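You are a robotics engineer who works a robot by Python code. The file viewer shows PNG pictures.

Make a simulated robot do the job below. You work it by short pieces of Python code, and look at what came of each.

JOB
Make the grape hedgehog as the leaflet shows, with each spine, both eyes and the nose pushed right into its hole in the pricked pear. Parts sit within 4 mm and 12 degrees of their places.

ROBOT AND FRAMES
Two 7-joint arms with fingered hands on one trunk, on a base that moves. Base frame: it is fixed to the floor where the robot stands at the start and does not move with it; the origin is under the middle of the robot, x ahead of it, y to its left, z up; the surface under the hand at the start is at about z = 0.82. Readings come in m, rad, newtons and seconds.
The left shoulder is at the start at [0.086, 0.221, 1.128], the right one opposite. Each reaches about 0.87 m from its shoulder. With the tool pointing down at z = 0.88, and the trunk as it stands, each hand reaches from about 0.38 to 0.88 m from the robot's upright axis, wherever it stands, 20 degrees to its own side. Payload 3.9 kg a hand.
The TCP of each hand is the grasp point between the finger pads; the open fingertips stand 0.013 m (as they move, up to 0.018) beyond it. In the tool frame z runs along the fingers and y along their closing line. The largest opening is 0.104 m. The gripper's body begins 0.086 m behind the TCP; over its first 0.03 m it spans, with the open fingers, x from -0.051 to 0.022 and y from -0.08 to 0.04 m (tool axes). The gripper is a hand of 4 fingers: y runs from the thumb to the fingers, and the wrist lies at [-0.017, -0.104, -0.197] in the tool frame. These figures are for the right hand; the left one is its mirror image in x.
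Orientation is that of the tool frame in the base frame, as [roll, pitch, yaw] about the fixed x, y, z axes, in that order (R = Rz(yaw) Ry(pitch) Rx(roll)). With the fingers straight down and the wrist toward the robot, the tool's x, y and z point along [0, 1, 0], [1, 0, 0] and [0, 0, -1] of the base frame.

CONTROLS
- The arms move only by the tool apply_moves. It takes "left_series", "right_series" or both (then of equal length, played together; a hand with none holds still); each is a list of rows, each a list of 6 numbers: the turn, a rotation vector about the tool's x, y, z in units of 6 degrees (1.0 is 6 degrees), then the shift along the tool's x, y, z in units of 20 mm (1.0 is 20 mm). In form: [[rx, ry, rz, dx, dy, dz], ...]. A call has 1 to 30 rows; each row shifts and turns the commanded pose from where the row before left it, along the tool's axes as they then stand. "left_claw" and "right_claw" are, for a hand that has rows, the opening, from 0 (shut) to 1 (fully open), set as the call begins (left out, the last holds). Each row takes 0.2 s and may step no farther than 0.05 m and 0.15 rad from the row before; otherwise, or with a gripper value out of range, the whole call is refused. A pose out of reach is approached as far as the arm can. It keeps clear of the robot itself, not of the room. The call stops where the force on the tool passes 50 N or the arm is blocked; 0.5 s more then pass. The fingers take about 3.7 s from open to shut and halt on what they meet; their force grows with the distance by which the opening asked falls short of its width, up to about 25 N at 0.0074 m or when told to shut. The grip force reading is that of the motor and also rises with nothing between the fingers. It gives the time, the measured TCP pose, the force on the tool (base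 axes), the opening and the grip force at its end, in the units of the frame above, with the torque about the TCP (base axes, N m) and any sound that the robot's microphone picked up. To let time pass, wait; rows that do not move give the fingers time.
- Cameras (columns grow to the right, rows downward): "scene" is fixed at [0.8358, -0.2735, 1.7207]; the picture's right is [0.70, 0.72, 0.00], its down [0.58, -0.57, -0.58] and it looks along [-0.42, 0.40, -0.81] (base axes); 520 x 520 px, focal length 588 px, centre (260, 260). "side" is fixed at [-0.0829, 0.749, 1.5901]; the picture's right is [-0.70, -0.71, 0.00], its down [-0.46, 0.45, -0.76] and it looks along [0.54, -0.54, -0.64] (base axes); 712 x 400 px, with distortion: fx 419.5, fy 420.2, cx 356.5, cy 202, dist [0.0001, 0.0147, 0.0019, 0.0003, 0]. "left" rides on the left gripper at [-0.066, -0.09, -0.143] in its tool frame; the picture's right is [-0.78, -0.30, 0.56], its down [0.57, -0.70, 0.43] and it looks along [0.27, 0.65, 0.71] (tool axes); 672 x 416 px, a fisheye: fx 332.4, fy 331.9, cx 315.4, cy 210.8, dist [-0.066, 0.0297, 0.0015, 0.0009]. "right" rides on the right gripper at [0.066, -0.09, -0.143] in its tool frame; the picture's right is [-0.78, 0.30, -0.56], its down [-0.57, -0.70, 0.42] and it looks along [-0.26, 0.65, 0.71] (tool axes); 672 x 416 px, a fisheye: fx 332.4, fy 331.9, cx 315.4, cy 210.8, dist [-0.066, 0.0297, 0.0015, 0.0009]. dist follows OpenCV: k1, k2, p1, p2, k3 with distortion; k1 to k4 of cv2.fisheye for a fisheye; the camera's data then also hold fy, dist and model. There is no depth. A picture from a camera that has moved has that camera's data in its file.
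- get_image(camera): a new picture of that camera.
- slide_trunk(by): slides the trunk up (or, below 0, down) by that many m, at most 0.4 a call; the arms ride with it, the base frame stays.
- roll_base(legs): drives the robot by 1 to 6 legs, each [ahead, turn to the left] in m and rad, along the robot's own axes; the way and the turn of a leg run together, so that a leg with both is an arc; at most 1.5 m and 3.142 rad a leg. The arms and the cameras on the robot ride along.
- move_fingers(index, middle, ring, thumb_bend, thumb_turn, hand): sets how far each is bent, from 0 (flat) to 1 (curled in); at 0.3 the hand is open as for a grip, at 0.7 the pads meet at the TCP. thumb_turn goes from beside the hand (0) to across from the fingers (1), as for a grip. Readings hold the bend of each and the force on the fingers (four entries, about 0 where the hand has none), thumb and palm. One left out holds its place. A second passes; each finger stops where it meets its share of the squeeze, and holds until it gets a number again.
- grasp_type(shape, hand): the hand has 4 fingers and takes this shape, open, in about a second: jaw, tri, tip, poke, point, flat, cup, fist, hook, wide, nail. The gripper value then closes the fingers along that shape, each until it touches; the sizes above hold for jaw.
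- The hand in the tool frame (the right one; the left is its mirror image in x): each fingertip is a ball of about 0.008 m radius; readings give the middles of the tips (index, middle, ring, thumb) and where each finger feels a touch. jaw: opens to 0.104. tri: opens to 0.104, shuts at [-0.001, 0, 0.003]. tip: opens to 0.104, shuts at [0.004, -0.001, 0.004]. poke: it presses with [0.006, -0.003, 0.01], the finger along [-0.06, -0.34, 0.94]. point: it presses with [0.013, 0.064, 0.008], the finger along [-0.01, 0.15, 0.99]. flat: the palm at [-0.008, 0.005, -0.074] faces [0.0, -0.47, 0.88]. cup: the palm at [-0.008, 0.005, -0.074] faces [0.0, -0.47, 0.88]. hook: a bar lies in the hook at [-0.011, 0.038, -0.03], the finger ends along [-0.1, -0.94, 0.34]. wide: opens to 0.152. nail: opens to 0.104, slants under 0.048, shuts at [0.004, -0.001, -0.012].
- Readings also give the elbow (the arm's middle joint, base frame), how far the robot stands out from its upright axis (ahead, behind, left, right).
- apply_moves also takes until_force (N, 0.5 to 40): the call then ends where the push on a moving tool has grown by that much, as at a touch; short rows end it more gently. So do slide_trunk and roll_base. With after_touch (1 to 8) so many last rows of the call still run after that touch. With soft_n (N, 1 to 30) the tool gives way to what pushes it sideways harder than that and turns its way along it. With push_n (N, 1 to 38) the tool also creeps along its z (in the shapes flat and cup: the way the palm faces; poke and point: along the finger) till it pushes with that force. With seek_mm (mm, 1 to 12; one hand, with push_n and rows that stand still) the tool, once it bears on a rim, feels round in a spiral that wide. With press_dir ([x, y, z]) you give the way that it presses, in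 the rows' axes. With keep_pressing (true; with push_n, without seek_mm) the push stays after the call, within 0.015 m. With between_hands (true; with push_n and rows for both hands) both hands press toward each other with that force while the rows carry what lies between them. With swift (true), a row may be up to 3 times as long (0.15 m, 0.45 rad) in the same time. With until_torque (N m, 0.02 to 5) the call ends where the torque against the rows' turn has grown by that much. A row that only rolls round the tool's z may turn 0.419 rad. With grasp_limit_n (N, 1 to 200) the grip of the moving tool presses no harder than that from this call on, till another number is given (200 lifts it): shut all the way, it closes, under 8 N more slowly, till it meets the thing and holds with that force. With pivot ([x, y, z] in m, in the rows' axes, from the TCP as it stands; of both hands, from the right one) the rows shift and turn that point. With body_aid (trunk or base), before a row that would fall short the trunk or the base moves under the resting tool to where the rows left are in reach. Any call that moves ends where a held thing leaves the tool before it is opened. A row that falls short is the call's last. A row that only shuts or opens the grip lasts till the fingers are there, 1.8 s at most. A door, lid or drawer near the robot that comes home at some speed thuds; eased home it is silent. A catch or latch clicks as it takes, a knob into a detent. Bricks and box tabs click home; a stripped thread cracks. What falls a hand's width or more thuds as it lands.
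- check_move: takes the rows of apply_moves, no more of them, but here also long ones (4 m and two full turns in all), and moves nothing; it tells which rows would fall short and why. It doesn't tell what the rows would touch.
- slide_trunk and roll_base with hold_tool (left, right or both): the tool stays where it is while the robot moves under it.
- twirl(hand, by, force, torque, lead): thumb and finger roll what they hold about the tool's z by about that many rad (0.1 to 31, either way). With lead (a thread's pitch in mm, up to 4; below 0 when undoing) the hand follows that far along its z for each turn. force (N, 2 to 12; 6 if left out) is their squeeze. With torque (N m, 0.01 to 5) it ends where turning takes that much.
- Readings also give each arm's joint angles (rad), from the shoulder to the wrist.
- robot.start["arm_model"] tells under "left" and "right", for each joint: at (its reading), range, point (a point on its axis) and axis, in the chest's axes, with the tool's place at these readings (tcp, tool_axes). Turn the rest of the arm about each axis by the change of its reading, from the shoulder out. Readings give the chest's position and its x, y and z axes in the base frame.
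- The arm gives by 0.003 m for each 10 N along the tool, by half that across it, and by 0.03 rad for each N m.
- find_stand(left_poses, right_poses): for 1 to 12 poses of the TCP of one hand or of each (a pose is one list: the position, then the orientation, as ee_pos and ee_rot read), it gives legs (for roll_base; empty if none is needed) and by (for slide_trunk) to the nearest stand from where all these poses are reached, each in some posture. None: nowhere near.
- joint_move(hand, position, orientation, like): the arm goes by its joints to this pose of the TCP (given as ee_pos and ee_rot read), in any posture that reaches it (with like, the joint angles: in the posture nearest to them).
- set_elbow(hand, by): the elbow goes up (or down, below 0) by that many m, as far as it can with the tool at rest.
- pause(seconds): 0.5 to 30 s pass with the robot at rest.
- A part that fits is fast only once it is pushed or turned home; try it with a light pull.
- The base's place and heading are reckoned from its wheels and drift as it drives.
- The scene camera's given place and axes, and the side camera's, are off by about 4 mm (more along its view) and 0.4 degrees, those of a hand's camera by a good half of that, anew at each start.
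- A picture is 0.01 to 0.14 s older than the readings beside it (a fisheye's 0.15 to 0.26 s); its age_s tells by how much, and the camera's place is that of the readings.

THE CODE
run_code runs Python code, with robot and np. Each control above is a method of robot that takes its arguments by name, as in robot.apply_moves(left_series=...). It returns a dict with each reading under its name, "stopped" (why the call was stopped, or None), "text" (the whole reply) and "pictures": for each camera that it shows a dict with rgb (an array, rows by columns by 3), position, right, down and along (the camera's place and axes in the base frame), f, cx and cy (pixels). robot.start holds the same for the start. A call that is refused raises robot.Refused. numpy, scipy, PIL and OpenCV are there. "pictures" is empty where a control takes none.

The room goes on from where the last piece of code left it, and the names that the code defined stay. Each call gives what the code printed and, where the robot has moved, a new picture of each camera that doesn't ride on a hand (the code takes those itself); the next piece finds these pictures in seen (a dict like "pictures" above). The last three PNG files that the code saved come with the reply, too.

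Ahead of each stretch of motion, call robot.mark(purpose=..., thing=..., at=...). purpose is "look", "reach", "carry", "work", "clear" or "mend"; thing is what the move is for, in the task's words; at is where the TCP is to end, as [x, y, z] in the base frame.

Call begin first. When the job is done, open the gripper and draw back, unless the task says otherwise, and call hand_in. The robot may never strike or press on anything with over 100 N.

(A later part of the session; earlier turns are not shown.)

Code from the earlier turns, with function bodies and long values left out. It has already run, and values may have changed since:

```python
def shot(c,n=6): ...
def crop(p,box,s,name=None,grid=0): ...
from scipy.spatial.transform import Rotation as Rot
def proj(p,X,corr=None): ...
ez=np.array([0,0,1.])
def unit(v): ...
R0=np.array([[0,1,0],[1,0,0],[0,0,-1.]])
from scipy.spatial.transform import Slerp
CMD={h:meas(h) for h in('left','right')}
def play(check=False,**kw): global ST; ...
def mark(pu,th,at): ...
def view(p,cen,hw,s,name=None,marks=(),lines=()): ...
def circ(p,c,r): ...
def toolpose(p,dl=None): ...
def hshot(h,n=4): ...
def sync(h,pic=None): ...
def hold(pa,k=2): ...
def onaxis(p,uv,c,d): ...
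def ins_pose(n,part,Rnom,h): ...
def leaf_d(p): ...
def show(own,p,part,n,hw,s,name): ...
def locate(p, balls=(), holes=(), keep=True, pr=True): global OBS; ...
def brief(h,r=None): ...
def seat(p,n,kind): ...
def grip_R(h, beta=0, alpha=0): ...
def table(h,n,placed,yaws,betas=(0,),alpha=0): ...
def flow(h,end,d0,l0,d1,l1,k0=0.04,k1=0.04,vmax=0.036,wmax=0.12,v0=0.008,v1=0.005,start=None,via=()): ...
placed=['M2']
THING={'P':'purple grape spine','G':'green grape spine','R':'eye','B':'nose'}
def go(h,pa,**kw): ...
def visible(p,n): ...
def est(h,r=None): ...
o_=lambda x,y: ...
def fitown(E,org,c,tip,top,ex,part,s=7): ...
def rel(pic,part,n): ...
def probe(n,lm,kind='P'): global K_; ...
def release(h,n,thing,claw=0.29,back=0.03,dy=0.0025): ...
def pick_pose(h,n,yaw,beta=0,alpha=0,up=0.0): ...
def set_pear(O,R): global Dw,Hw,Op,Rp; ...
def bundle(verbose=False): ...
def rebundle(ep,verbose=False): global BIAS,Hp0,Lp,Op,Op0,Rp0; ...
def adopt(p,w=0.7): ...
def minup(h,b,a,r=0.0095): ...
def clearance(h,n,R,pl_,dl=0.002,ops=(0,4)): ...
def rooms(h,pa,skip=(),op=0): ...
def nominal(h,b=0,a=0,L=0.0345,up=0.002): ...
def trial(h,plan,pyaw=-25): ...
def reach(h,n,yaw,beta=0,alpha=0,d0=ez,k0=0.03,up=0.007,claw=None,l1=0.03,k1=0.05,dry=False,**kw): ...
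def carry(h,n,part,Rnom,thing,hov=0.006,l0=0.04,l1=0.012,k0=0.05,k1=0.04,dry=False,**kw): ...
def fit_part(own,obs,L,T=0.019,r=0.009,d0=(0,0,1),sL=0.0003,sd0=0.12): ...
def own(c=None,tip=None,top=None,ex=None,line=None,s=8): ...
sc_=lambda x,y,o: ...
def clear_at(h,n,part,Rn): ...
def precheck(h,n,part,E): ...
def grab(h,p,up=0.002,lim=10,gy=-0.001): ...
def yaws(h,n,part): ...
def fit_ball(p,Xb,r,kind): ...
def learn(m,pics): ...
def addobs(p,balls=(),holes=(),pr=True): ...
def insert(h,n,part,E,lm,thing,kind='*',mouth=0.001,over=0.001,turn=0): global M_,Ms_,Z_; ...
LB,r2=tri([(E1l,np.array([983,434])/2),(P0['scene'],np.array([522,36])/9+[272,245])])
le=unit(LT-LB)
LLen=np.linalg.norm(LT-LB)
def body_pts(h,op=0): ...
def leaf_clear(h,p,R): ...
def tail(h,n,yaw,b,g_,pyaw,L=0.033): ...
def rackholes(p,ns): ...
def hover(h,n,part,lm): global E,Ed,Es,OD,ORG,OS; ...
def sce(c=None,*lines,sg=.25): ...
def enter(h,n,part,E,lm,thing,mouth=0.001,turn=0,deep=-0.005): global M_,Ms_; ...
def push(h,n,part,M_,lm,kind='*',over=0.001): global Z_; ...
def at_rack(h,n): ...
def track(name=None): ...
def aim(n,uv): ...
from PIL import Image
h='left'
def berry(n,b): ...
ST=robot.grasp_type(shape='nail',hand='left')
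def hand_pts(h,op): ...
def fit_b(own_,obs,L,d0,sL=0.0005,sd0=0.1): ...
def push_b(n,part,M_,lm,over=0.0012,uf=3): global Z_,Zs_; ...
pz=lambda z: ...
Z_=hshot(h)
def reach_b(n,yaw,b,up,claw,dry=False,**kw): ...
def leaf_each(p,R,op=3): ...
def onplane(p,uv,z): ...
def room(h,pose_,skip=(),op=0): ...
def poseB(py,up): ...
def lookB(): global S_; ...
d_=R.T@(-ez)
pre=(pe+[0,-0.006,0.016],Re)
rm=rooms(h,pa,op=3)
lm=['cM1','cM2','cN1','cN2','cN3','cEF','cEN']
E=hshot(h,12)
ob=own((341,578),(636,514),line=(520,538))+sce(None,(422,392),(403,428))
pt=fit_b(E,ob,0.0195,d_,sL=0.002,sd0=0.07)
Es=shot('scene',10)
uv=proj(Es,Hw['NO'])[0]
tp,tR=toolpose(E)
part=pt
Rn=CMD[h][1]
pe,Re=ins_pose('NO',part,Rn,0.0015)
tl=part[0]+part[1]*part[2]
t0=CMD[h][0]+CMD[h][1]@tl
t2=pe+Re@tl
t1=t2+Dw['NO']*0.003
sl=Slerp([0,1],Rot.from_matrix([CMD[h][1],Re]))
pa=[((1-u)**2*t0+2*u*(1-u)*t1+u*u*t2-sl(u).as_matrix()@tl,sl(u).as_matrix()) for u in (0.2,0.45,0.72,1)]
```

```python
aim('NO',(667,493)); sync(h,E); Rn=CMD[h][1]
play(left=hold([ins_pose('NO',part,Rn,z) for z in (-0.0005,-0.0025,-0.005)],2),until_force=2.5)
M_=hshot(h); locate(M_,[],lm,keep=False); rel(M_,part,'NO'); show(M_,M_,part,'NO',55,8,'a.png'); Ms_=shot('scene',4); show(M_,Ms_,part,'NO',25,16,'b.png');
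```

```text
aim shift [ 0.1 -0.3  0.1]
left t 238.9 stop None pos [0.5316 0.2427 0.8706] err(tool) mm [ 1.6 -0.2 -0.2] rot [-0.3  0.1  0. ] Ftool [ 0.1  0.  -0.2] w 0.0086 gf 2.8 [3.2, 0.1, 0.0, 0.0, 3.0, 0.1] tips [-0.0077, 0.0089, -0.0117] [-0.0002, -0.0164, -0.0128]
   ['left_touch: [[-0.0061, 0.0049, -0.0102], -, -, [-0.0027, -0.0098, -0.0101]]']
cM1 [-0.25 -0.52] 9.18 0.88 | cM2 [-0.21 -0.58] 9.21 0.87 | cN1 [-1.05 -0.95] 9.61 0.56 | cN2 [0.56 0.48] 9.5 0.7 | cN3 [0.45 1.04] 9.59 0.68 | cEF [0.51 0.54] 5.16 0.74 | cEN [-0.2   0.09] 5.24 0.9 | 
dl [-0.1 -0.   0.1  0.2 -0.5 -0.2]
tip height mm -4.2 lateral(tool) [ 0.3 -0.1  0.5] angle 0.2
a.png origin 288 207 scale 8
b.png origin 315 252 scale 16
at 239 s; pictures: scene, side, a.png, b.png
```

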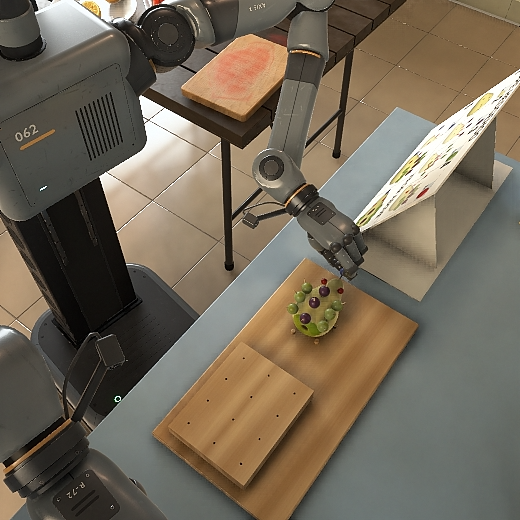

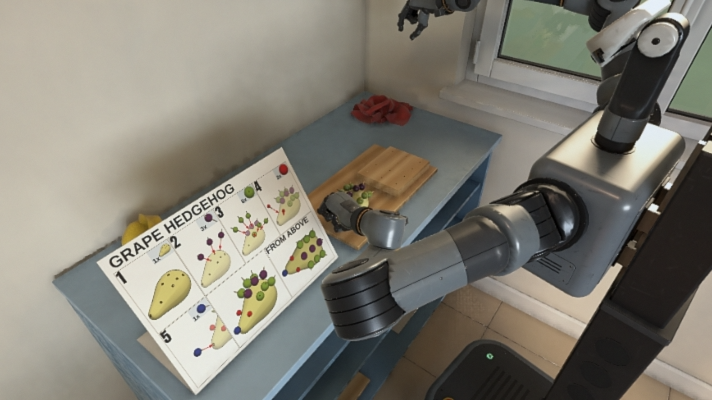

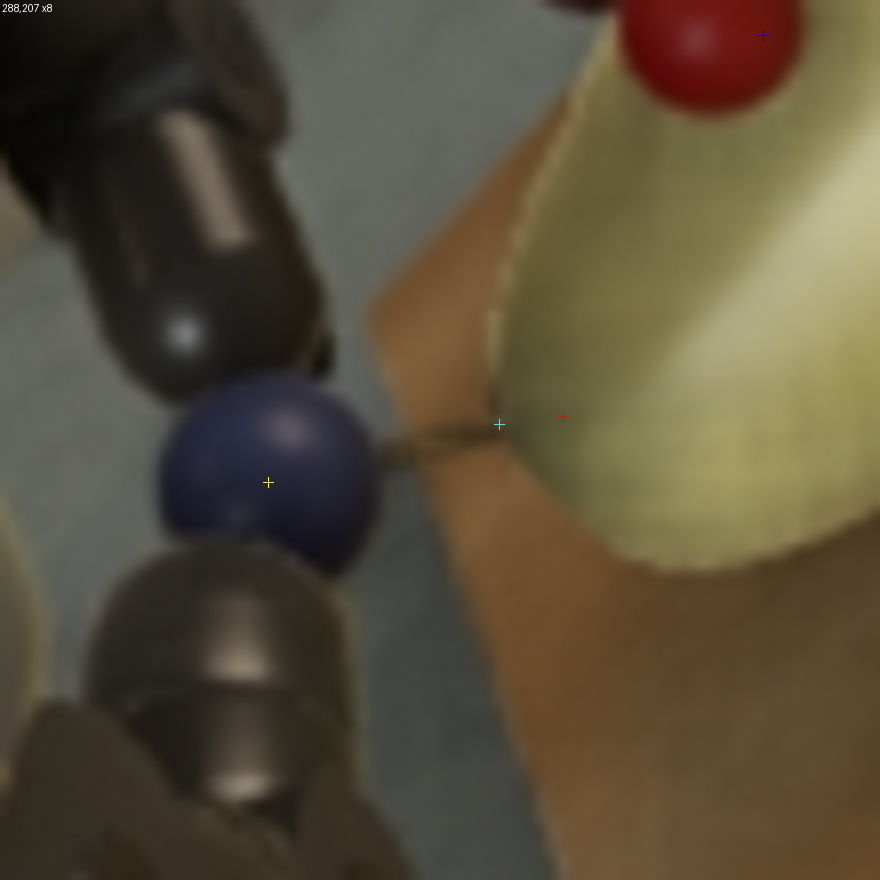

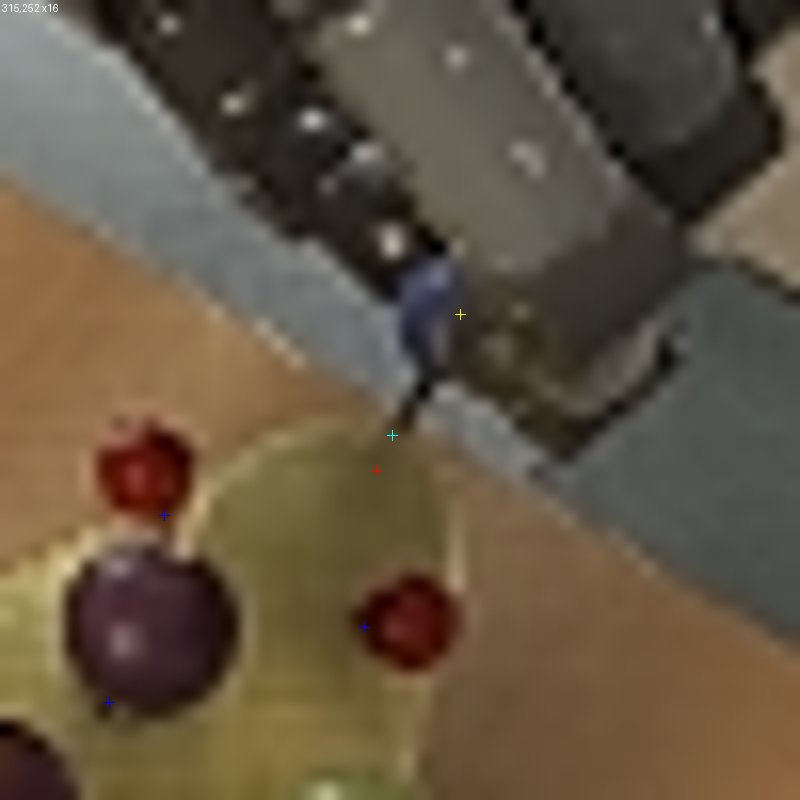

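```python
push_b('NO',part,M_,lm,over=0.001,uf=2.5)
```

```text
tip height mm -4.2 lateral(tool) [ 0.3 -0.1  0.5] angle 0.2
left t 240.3 stop None pos [0.5326 0.2349 0.8656] err(tool) mm [ 0.1 -0.3 -0.3] rot [0.2 0.2 0.1] Ftool [ 0.3  0.4 -0.4] w 0.0088 gf 3.3 [3.5, 0.0, 0.0, 0.1, 2.9, 0.0] tips [-0.0082, 0.0099, -0.0122] [-0.0002, -0.0164, -0.0128]
   ['left_touch: [[-0.0074, 0.0043, -0.0106], -, -, [-0.0026, -0.0098, -0.0105]]']
cM1 [-0.21 -0.67] 9.2 0.9 | cM2 [-0.13 -0.91] 9.18 0.81 | cN1 [-1.   -0.58] 9.48 0.69 | cN2 [0.73 0.39] 9.55 0.6 | cN3 [0.13 1.54] 9.65 0.59 | cEF [0.63 0.43] 5.17 0.67 | cEN [-0.17  0.05] 5.24 0.92 | 
dl [-0.2 -0.   0.1  0.1  0.3 -0. ]
tip height mm -12.7 lateral(tool) [ 0.1 -0.3  0. ] angle 0.3
centre over hole 6.6
a.png origin 288 207 scale 8
b.png origin 313 256 scale 16
at 240 s; pictures: scene, side, a.png, b.png
```

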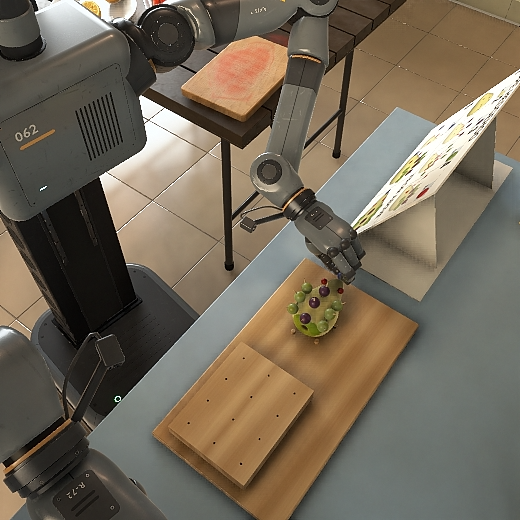

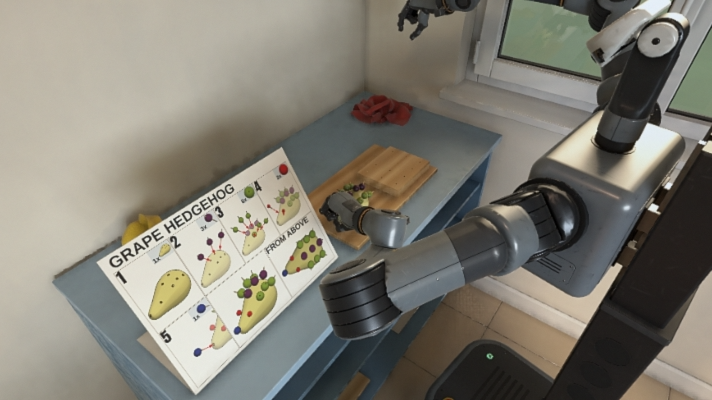

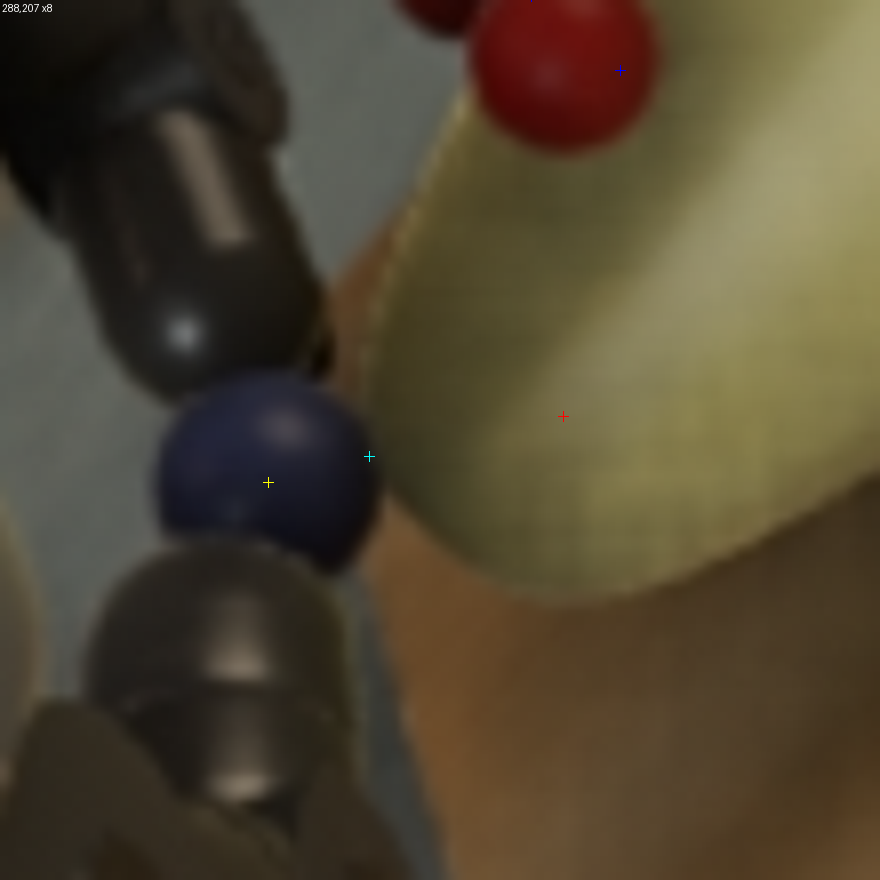

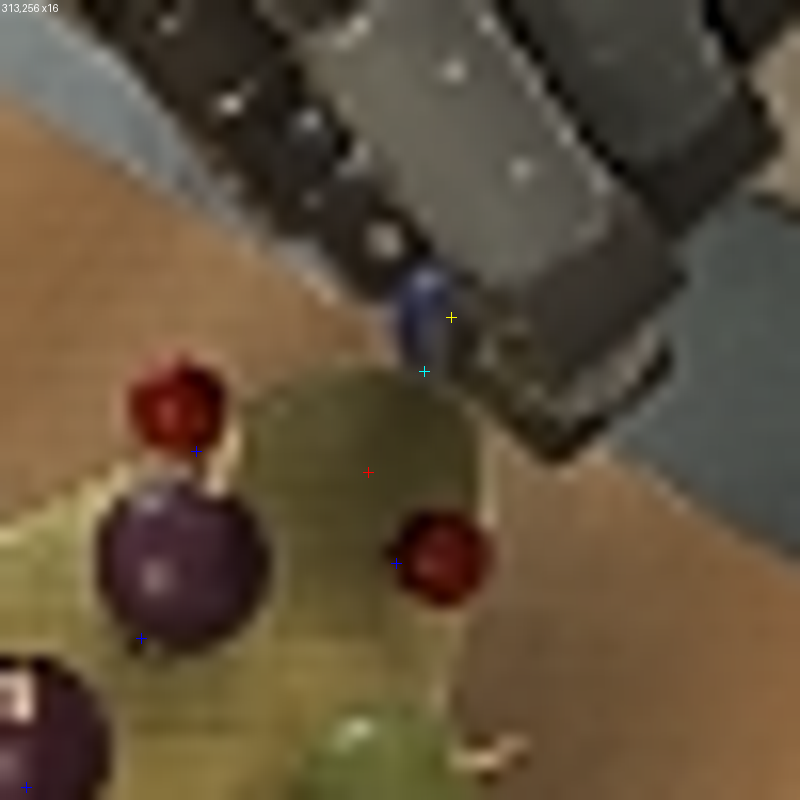

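```python
sync(h,Z_); p0,R_=CMD[h]; D_=Dw['NO']
play(left=hold([(p0-D_*z,R_) for z in (0.0006,0.0012)],2),until_force=1.8)
Z2=hshot(h); locate(Z2,[],lm,keep=False); hh,_=rel(Z2,part,'NO'); print('centre over hole',round((hh+part[2])*1000,1)); show(Z2,Z2,part,'NO',55,8,'a.png');
S_=track('b.png')
```

```text
left t 241.3 stop None pos [0.5322 0.2345 0.8655] err(tool) mm [ 0.3 -0.3 -0.9] rot [0.1 0.1 0. ] Ftool [ 0.8  0.4 -0.3] w 0.0088 gf 3.3 [3.4, 0.1, 0.0, 0.0, 3.0, 0.1] tips [-0.0082, 0.0099, -0.0122] [0.0002, -0.0151, -0.0146]
   ['left_touch: [[-0.0065, 0.0042, -0.0104], -, -, [-0.0034, -0.0102, -0.0109]]']
cM1 [-0.02 -0.57] 9.21 0.88 | cM2 [ 0.05 -0.84] 9.23 0.8 | cN1 [-0.88 -0.67] 9.51 0.73 | cN2 [0.73 0.33] 9.56 0.53 | cN3 [0.06 1.56] 9.61 0.57 | cEF [0.31 0.44] 5.12 0.71 | cEN [-0.09  0.11] 5.26 0.89 | 
dl [-0.3 -0.   0.1  0.2  0.4  0.3]
tip height mm -12.8 lateral(tool) [-0.2 -0.5 -0.4] angle 0.3
centre over hole 6.5
a.png origin 288 207 scale 8
pear moved [0.6 2.7 2.3] ['cM1', 'cM2', 'cM3', 'cN1', 'cN2', 'cN3', 'cF2', 'cF3', 'cEF', 'cEN'] 0.31
b.png origin 271 246 scale 9
at 241 s; pictures: scene, side, a.png, b.png
```

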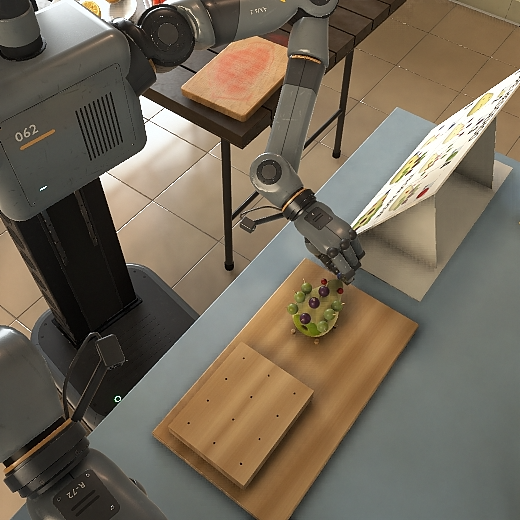

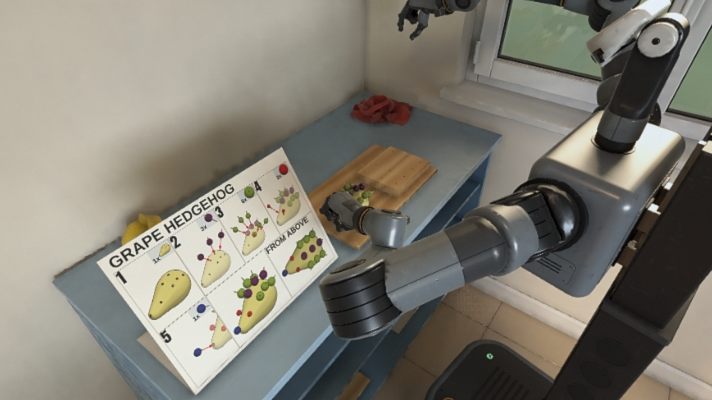

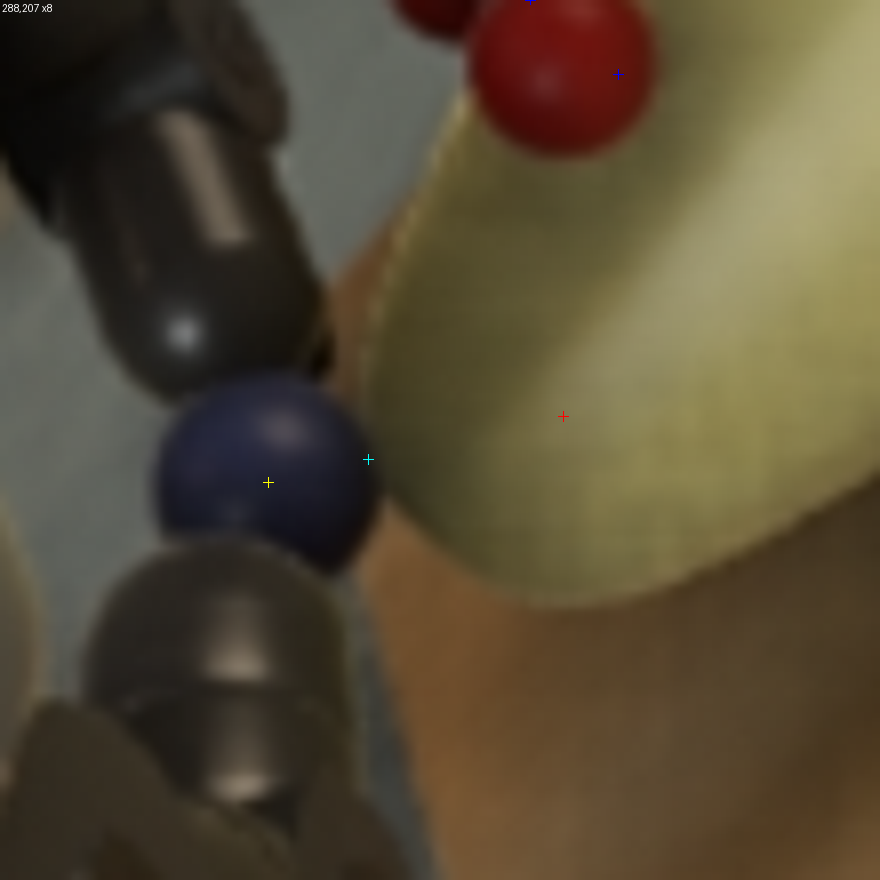

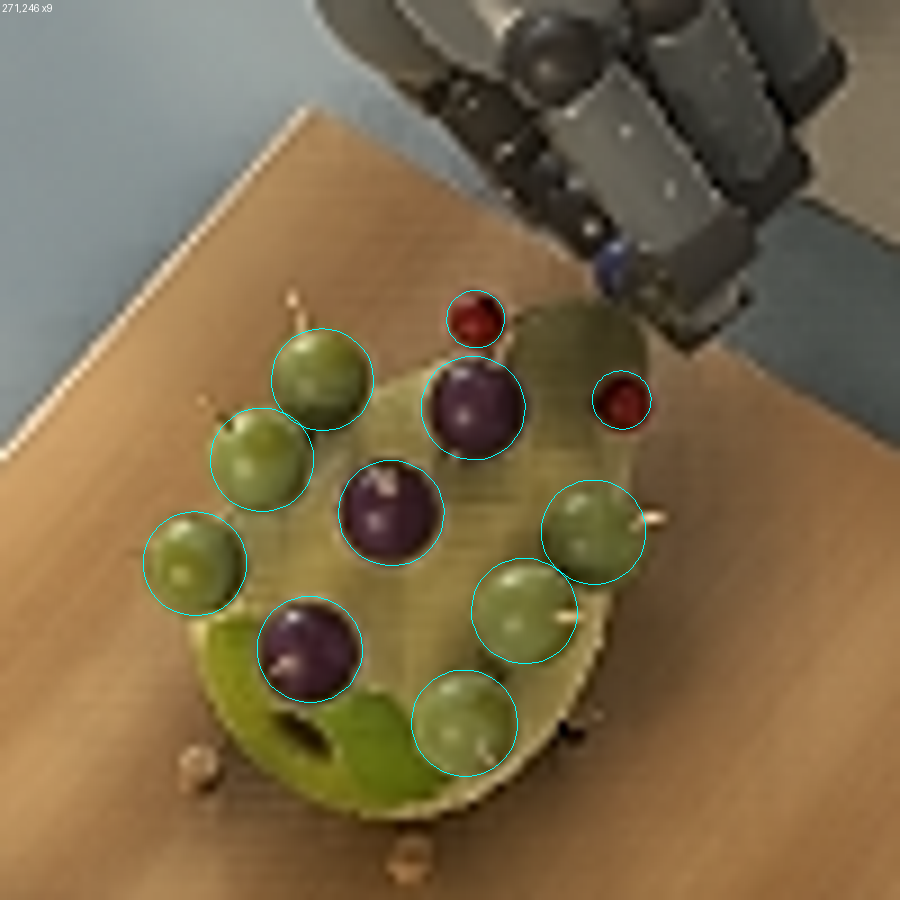

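```python
sync(h,Z2); p0,R_=CMD[h]; up_=unit(R_@[0.12,0.0,-1]); print(up_.round(2))
placed.append('NO')
for z in (0,0.004,0.01,0.018,0.03,0.05): print(z,rooms(h,[(p0+up_*z,R_)],op=11))
print(play(left=[(p0+up_*z,R_) for z in (0.01,0.03,0.05)],check=True).split('\n')[0], ST['left_joint angles'])
```

```text
[-0.56  0.    0.83]
0 {'board': 13.9, 'rack': 166.8, 'parts': 999, 'spines': 6.5, 'leaf': 15.9, 'pear': 8.8}
0.004 {'board': 17.2, 'rack': 169.2, 'parts': 999, 'spines': 7.3, 'leaf': 16.5, 'pear': 10.2}
0.01 {'board': 22.2, 'rack': 172.9, 'parts': 999, 'spines': 9.2, 'leaf': 18.1, 'pear': 13.4}
0.018 {'board': 28.8, 'rack': 178.0, 'parts': 999, 'spines': 12.7, 'leaf': 17.8, 'pear': 18.7}
0.03 {'board': 38.8, 'rack': 186.0, 'parts': 999, 'spines': 21.2, 'leaf': 15.9, 'pear': 28.0}
0.05 {'board': 55.4, 'rack': 197.2, 'parts': 999, 'spines': 38.8, 'leaf': 20.9, 'pear': 45.4}
every row is in reach [0.757, 1.555, -1.494, 2.297, -0.503, -1.009, 1.909]
at 241 s; pictures: scene, side
```

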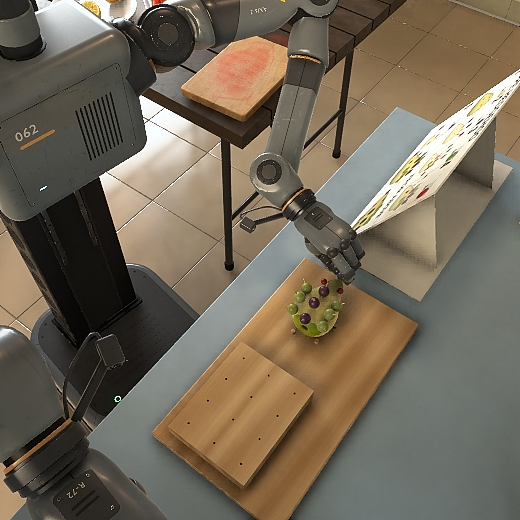

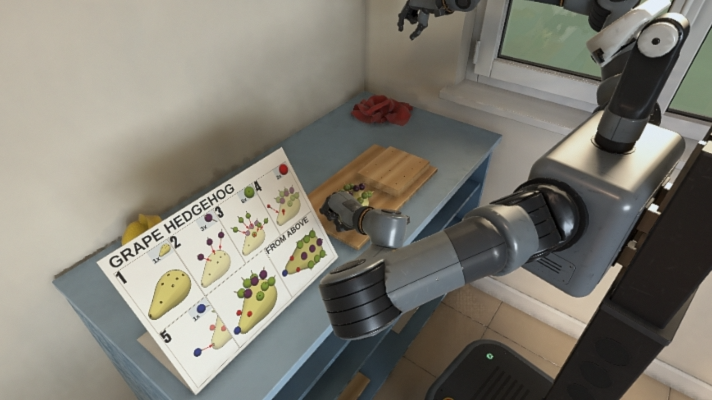

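```python
mark('clear',THING['B'],p0+up_*0.05)
play(left=[(p0+up_*z,R_) for z in (0.0001,0.0004,0.001,0.006,0.016,0.032,0.05)],left_claw=0.27)
S_=track('b.png')
l_=hshot(h,8); locate(l_,[],lm+['cM3'],keep=False)
for m in placed: seat(l_,m,'*')
for m in placed: seat(S_,m,'*')
view(l_,proj(l_,Hw['M1']*.6+Hw['EN']*.4)[0],110,4.5,'a.png',lines=[(proj(l_,[Hw[m]+Dw[m]*.03,Hw[m]+Dw[m]*.036]),'cyan') for m in placed if m[1] in '123']+[(circ(l_,Hw['NO']+Dw['NO']*.0075,.0075),'cyan')]);
```

```text
left t 244.1 stop None pos [0.5045 0.2335 0.9049] err(tool) mm [-1.8 -1.1  1.8] rot [-0.   0.1  0.1] Ftool [0.4 0.6 0.1] w 0.0281 gf 0.0 [0.0, 0.0, 0.0, 0.1, 0.1, 0.1] tips [-0.0096, 0.0208, -0.0107] [-0.0009, -0.0226, -0.0132]
pear moved [0.5 2.9 2.5] ['cM1', 'cM2', 'cM3', 'cN1', 'cN3', 'cF2', 'cF3', 'cEF'] 0.34
b.png origin 271 246 scale 9
cM1 [-0.44 -0.65] 9.19 0.9 | cM2 [-0.08 -0.9 ] 9.19 0.91 | cN1 [-0.66  0.05] 9.41 0.78 | cN2 [0.66 0.33] 9.67 0.72 | cN3 [0.68 0.43] 9.64 0.62 | cEF [0.13 0.44] 5.19 0.8 | cEN [-0.44  0.49] 5.2 1.0 | cM3 [ 0.05 -0.89] 9.15 0.71 | 
dl [ 0.   0.1  0.3  1.3  0.1 -2. ]
left M2 centre above hole mm 10.0 off axis 0.5 r 9.2 q 0.91
left M3 centre above hole mm 10.3 off axis 1.1 r 9.1 q 0.72
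left M1 centre above hole mm 10.5 off axis 0.5 r 9.2 q 0.9
left N1 centre above hole mm 9.1 off axis 0.2 r 9.4 q 0.78
left N2 centre above hole mm 9.8 off axis 0.9 r 9.7 q 0.73
left N3 centre above hole mm 10.0 off axis 0.6 r 9.6 q 0.64
left F1 centre above hole mm 10.7 off axis 0.7 r 10.6 q 0.82
left F2 centre above hole mm 9.8 off axis 0.2 r 9.0 q 0.46
left F3 centre above hole mm 9.6 off axis 2.4 r 9.4 q 0.33
left EF centre above hole mm 5.8 off axis 0.4 r 5.2 q 0.8
left EN centre above hole mm 5.9 off axis 0.8 r 5.2 q 1.0
left NO centre above hole mm 7.3 off axis 0.2 r 7.2 q 0.9
scene M2 centre above hole mm 10.3 off axis 0.4 r 9.1 q 0.7
scene M3 centre above hole mm 11.7 off axis 0.6 r 8.9 q 0.74
scene M1 centre above hole mm 10.2 off axis 1.1 r 9.0 q 0.54
scene N1 centre above hole mm 9.6 off axis 0.5 r 9.1 q 0.69
scene N2 centre above hole mm 10.3 off axis 0.4 r 9.7 q 0.44
scene N3 centre above hole mm 10.1 off axis 0.6 r 9.2 q 0.69
scene F1 centre above hole mm 9.7 off axis 0.5 r 9.6 q 0.39
scene F2 centre above hole mm 11.6 off axis 1.1 r 9.4 q 0.57
scene F3 centre above hole mm 11.1 off axis 0.1 r 9.4 q 0.61
scene EF centre above hole mm 6.3 off axis 1.2 r 5.1 q 0.67
scene EN centre above hole mm 5.1 off axis 0.2 r 5.1 q 0.47
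scene NO centre above hole mm 6.4 off axis 1.0 r 6.9 q 0.87
a.png origin 301 91 scale 4.5
at 244 s; pictures: scene, side, b.png, a.png
```

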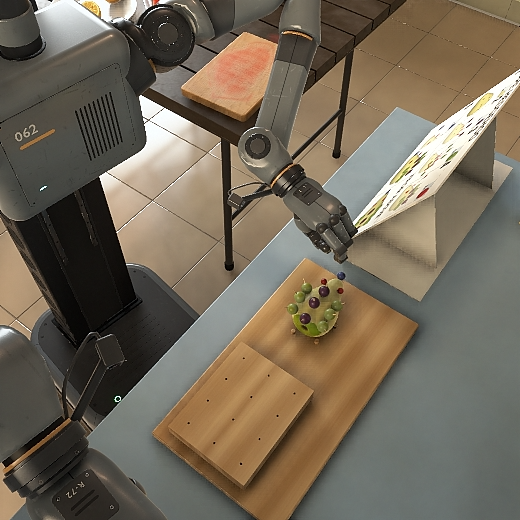

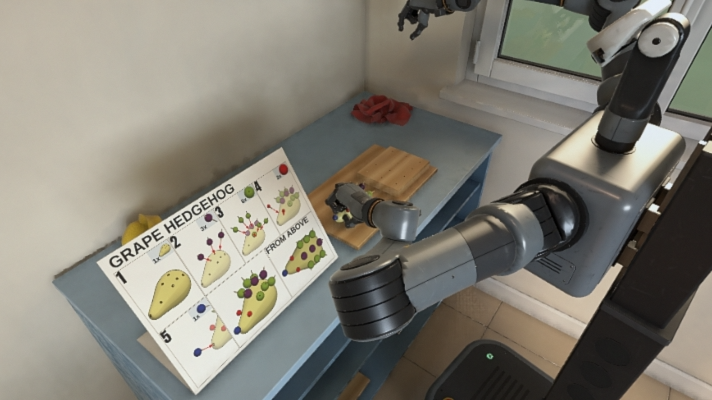

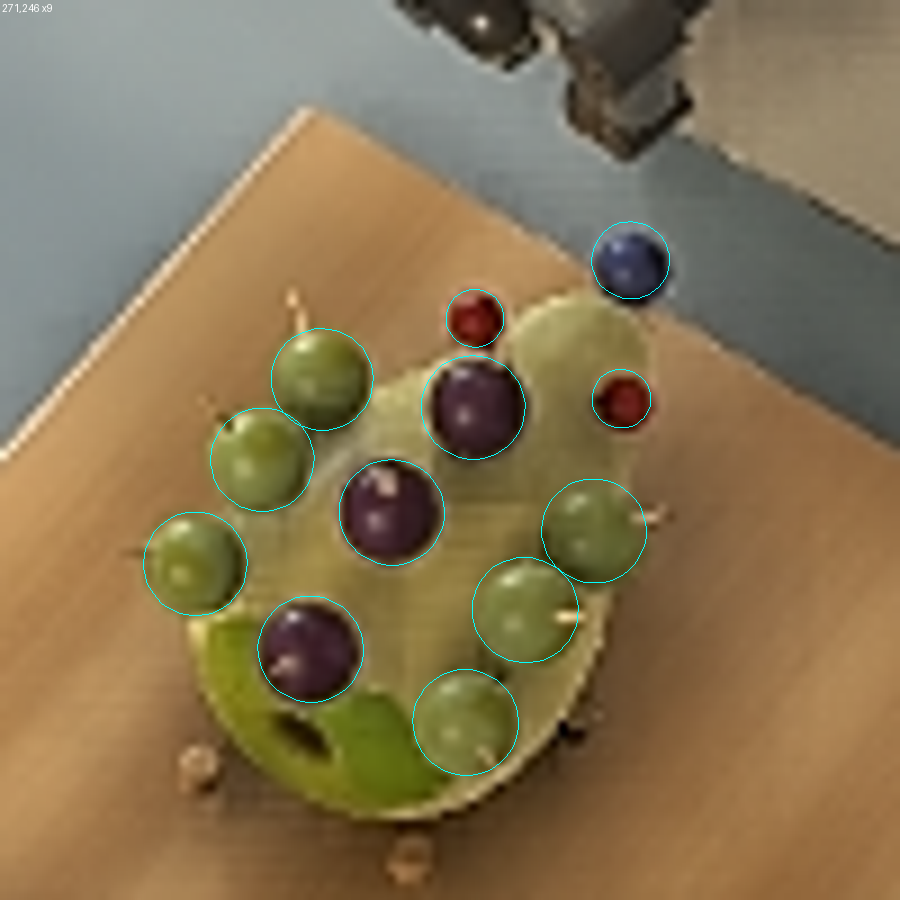

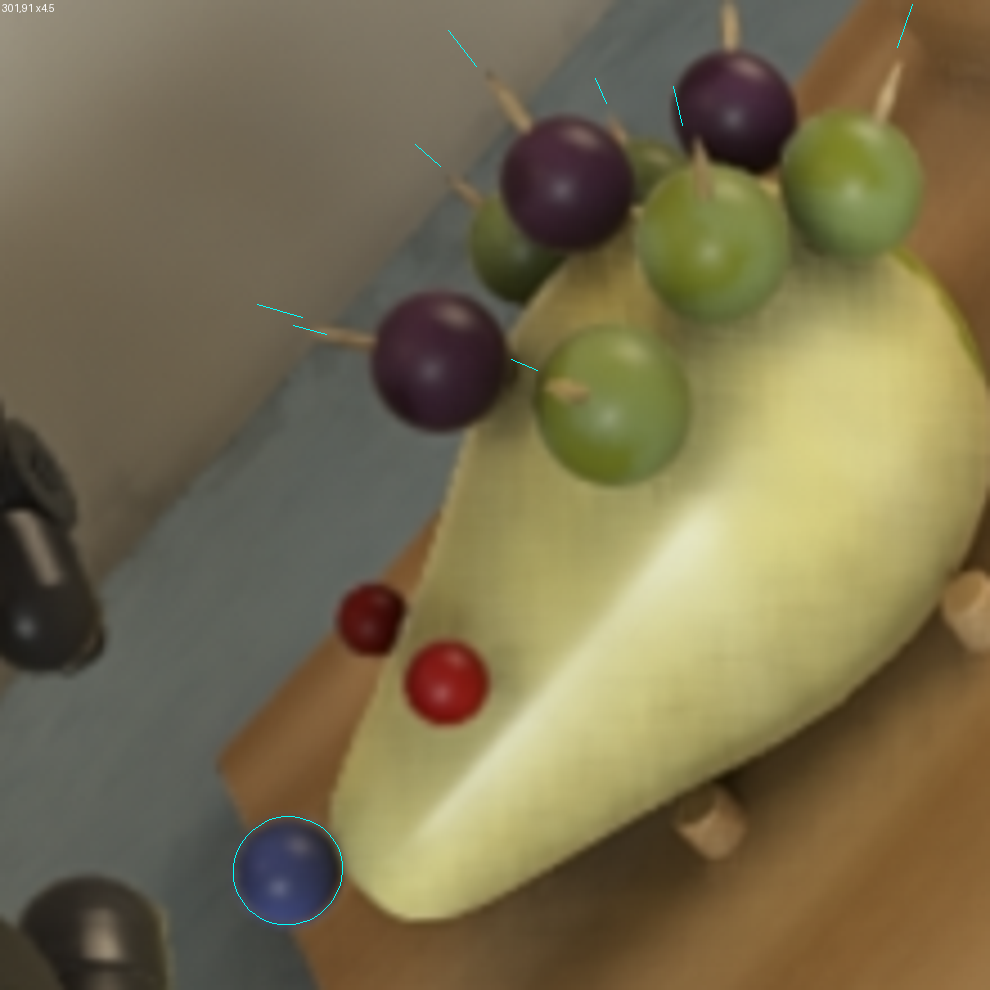

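```python
sync(h); p0,R_=CMD[h]; dv=np.array([-0.015,-0.06,0.13])
pa=[(p0+np.array([dv[0]*u**0.6,dv[1]*u**1.4,dv[2]*u]),R_) for u in (0.1,0.26,0.46,0.66,0.84,0.95,1)]
print([rooms(h,[p],op=12+3*i) for i,p in enumerate(pa)][::2]); t=play(left=pa,check=True); print(t.split('\n')[0])
assert min(min(rooms(h,[p],op=12+3*i).values()) for i,p in enumerate(pa))>15
mark('clear','grape hedgehog',pa[-1][0]); go(h,pa,left_claw=0.6)
S_=track('a.png'); d4=shot('side',8)
crop(d4,(80,130,450,400),3.2).save('b.png')
l2=hshot(h,6); locate(l2,[],lm+['cM3'],keep=False,pr=False); view(l2,proj(l2,Hw['M1'])[0],80,6,'c.png')
for m in placed: seat(l2,m,'*')
```

```text
[{'board': 65.4, 'rack': 198.4, 'parts': 999, 'spines': 43.2, 'leaf': 29.3, 'pear': 54.4}, {'board': 108.9, 'rack': 207.6, 'parts': 999, 'spines': 65.7, 'leaf': 63.2, 'pear': 92.2}, {'board': 155.6, 'rack': 216.0, 'parts': 999, 'spines': 101.5, 'leaf': 104.1, 'pear': 129.4}, {'board': 173.8, 'rack': 220.3, 'parts': 999, 'spines': 117.3, 'leaf': 122.5, 'pear': 144.7}]
left hand would fall short: row 3, 4, 5, 6 (row 3: joint 3, 4 at its end (1 is at the shoulder); short by 0.03 m and 0.035 rad; another posture of the arm reaches the last pose; with body_aid the robot looks for a place from which the rows are in reach)
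left hand would fall short: row 3, 4, 5, 6 (row 3: joint 3, 4 at its end (1 is at the shoulder); short by 0.03 m and 0.035 rad; another posture of the arm reaches the last pose; with body_aid the robot looks for a place from which the rows are in reach)
left fingertips at the last pose, as now bent (base frame): [[0.5, 0.162, 1.056], [0.461, 0.181, 1.075], [0.454, 0.199, 1.082], [0.463, 0.175, 1.035]]
Traceback (most recent call last):
  File "code138", line 5, in <module>
    mark('clear','grape hedgehog',pa[-1][0]); go(h,pa,left_claw=0.6)
                                              ~~^^^^^^^^^^^^^^^^^^^^
  File "code32", line 23, in go
    if not t.startswith('every'): print(t); raise RuntimeError('not in reach')
                                            ^^^^^^^^^^^^^^^^^^^^^^^^^^^^^^^^^^
RuntimeError: not in reach
at 244 s; pictures: scene, side
```

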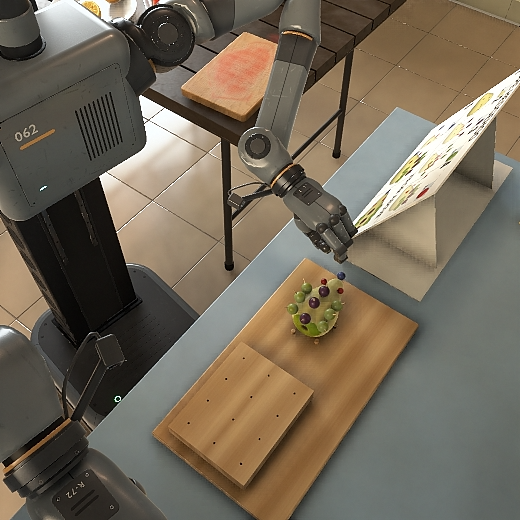

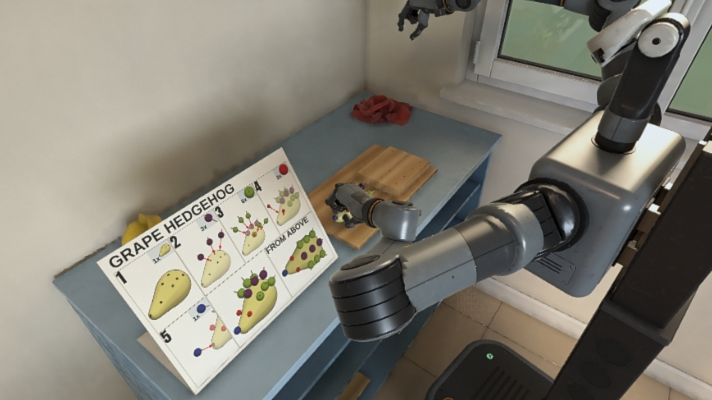

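```python
sync(h); p0,R_=CMD[h]; Re=Slerp([0,1],Rot.from_matrix([R_,R0]))(0.6).as_matrix()
pa=flow(h,(np.array([0.55,0.14,1.05]),Re),[0.05,-0.2,1],0,[-0.3,0.6,-0.6],0,k0=0.05,k1=0.04,v0=0.012)
rs=[rooms(h,[p],op=min(25,12+3*i)) for i,p in enumerate(pa)]; print(len(pa),[(r['leaf'],r['spines']) for r in rs])
assert min(min(r.values()) for r in rs)>15
mark('clear','grape hedgehog',pa[-1][0]); go(h,pa,left_claw=0.6)
S_=track('a.png'); d4=shot('side',8)
crop(d4,(80,130,450,400),3.2).save('b.png')
l2=hshot(h,6); locate(l2,[],lm+['cM3'],keep=False,pr=False); view(l2,proj(l2,Hw['M1'])[0],80,6,'c.png')
for m in placed: seat(l2,m,'*')
```

```text
11 [(27.4, 40.5), (36.0, 43.1), (47.1, 49.5), (60.7, 65.0), (74.1, 75.6), (86.3, 87.0), (97.2, 99.0), (106.6, 109.0), (114.2, 115.3), (120.1, 120.5), (124.2, 124.1)]
left t 247.3 stop None pos [0.55   0.1402 1.0524] err(tool) mm [ 0.4  0.5 -2.3] rot [-0.2 -0.3 -0.1] Ftool [0.1 0.2 0.4] w 0.0628 gf 0.0 [0.0, 0.0, 0.0, 0.0, 0.1, 0.0] tips [-0.0098, 0.0379, -0.0023] [0.0001, -0.0407, -0.0034]
pear moved [0.5 2.9 2.3] ['cM1', 'cM2', 'cM3', 'cN1', 'cN2', 'cN3', 'cF2', 'cF3', 'cEF', 'cEN'] 0.28
a.png origin 271 246 scale 9
c.png origin 342 288 scale 6
left M2 centre above hole mm 10.0 off axis 0.4 r 9.1 q 0.92
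left M3 centre above hole mm 11.3 off axis 0.5 r 9.1 q 0.83
left M1 centre above hole mm 11.0 off axis 0.5 r 9.2 q 0.92
left N1 centre above hole mm 10.1 off axis 0.3 r 9.3 q 0.77
left N2 centre above hole mm 12.4 off axis 0.6 r 9.3 q 0.73
left N3 centre above hole mm 10.9 off axis 0.4 r 9.4 q 0.66
left F1 centre above hole mm 10.1 off axis 1.4 r 9.2 q 0.71
left F2 centre above hole mm 10.5 off axis 0.4 r 9.3 q 0.61
left F3 centre above hole mm 10.1 off axis 0.1 r 9.2 q 0.87
left EF centre above hole mm 6.3 off axis 0.3 r 5.1 q 0.8
left EN centre above hole mm 6.5 off axis 0.2 r 5.1 q 0.64
left NO centre above hole mm 7.2 off axis 0.4 r 7.4 q 0.57
at 247 s; pictures: scene, side, a.png, b.png, c.png
```

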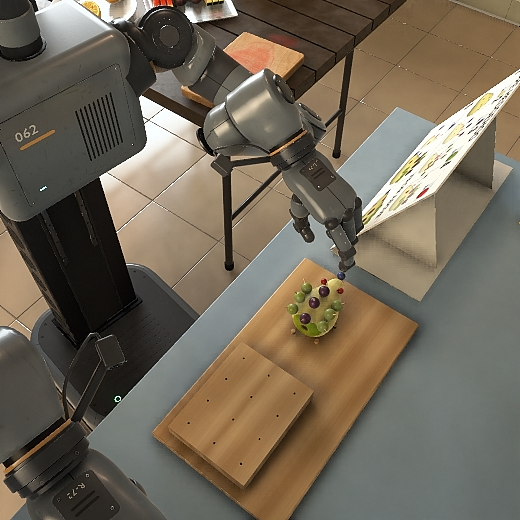

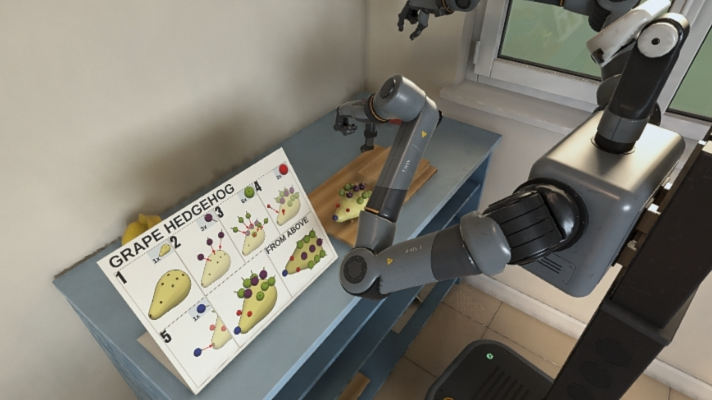

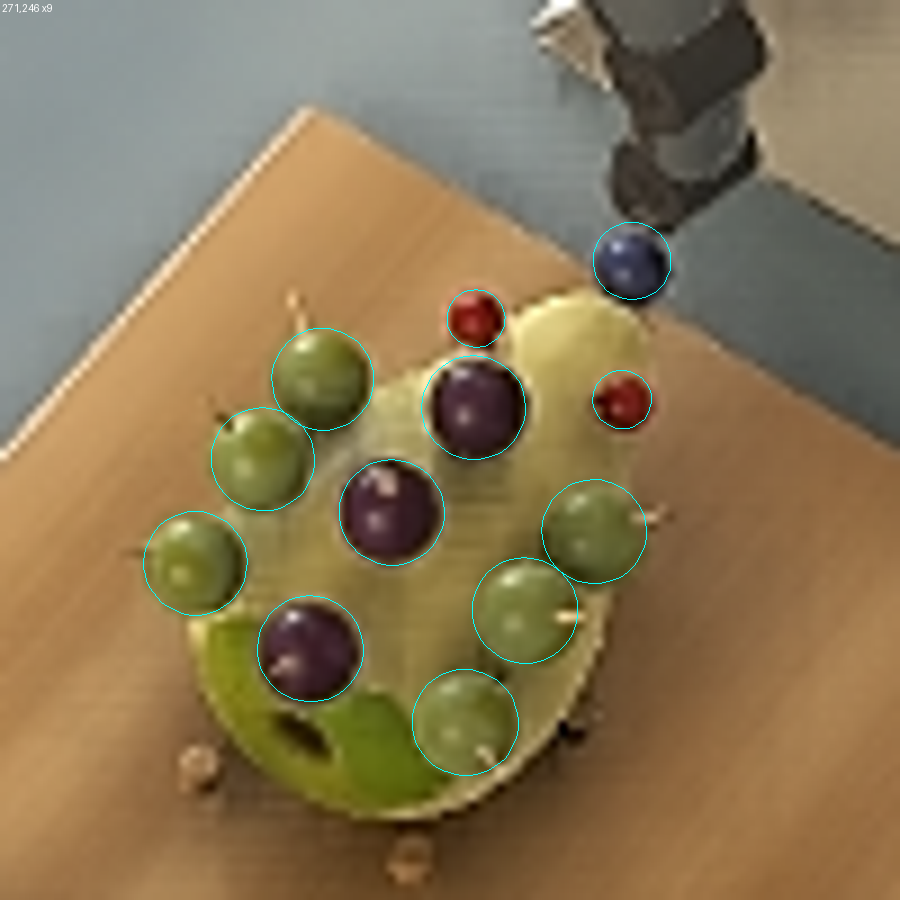

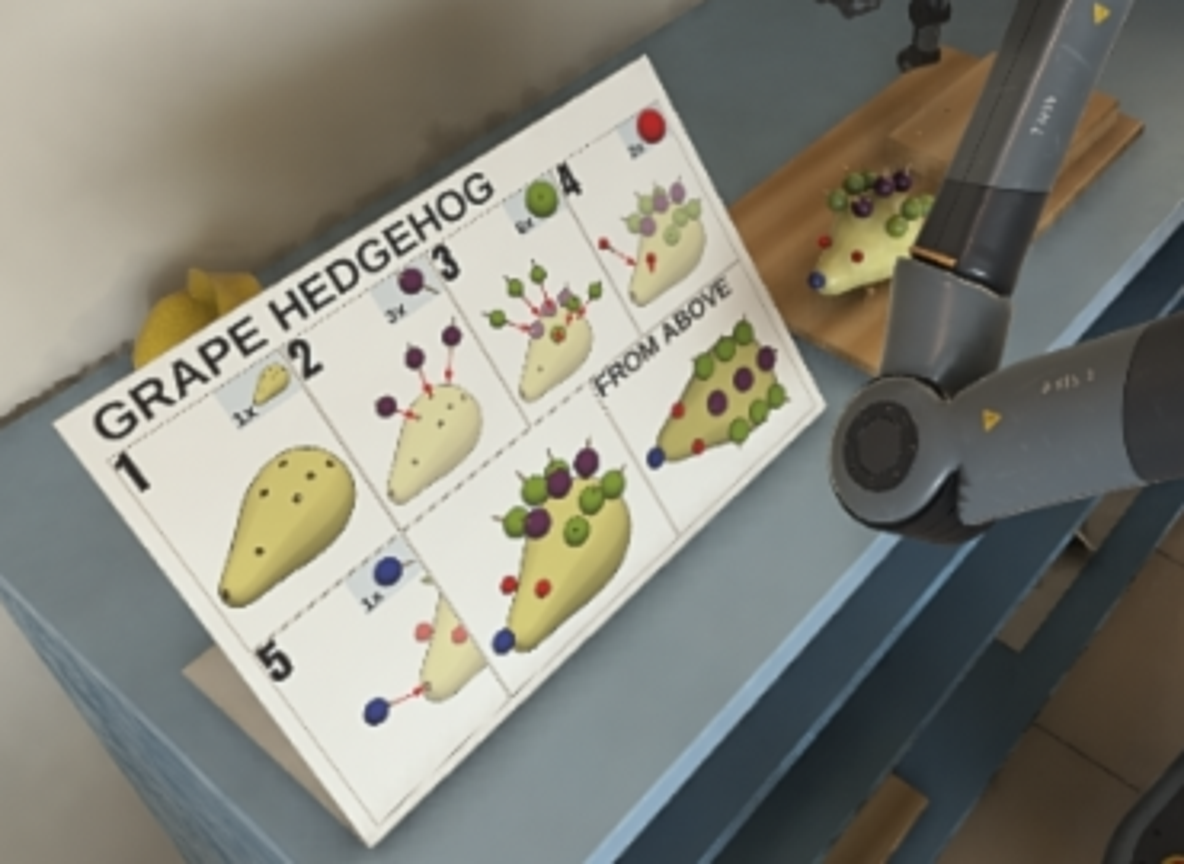

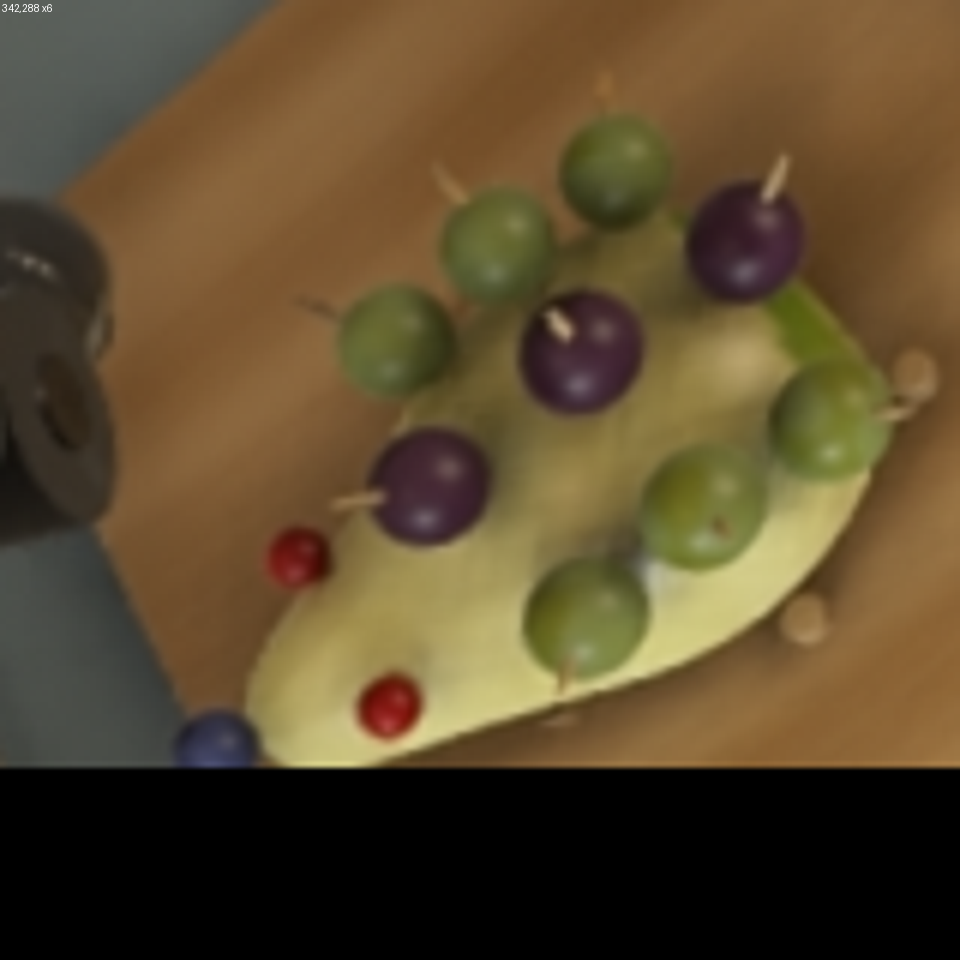

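Request:
hand_in()

```text
Handed in.
```

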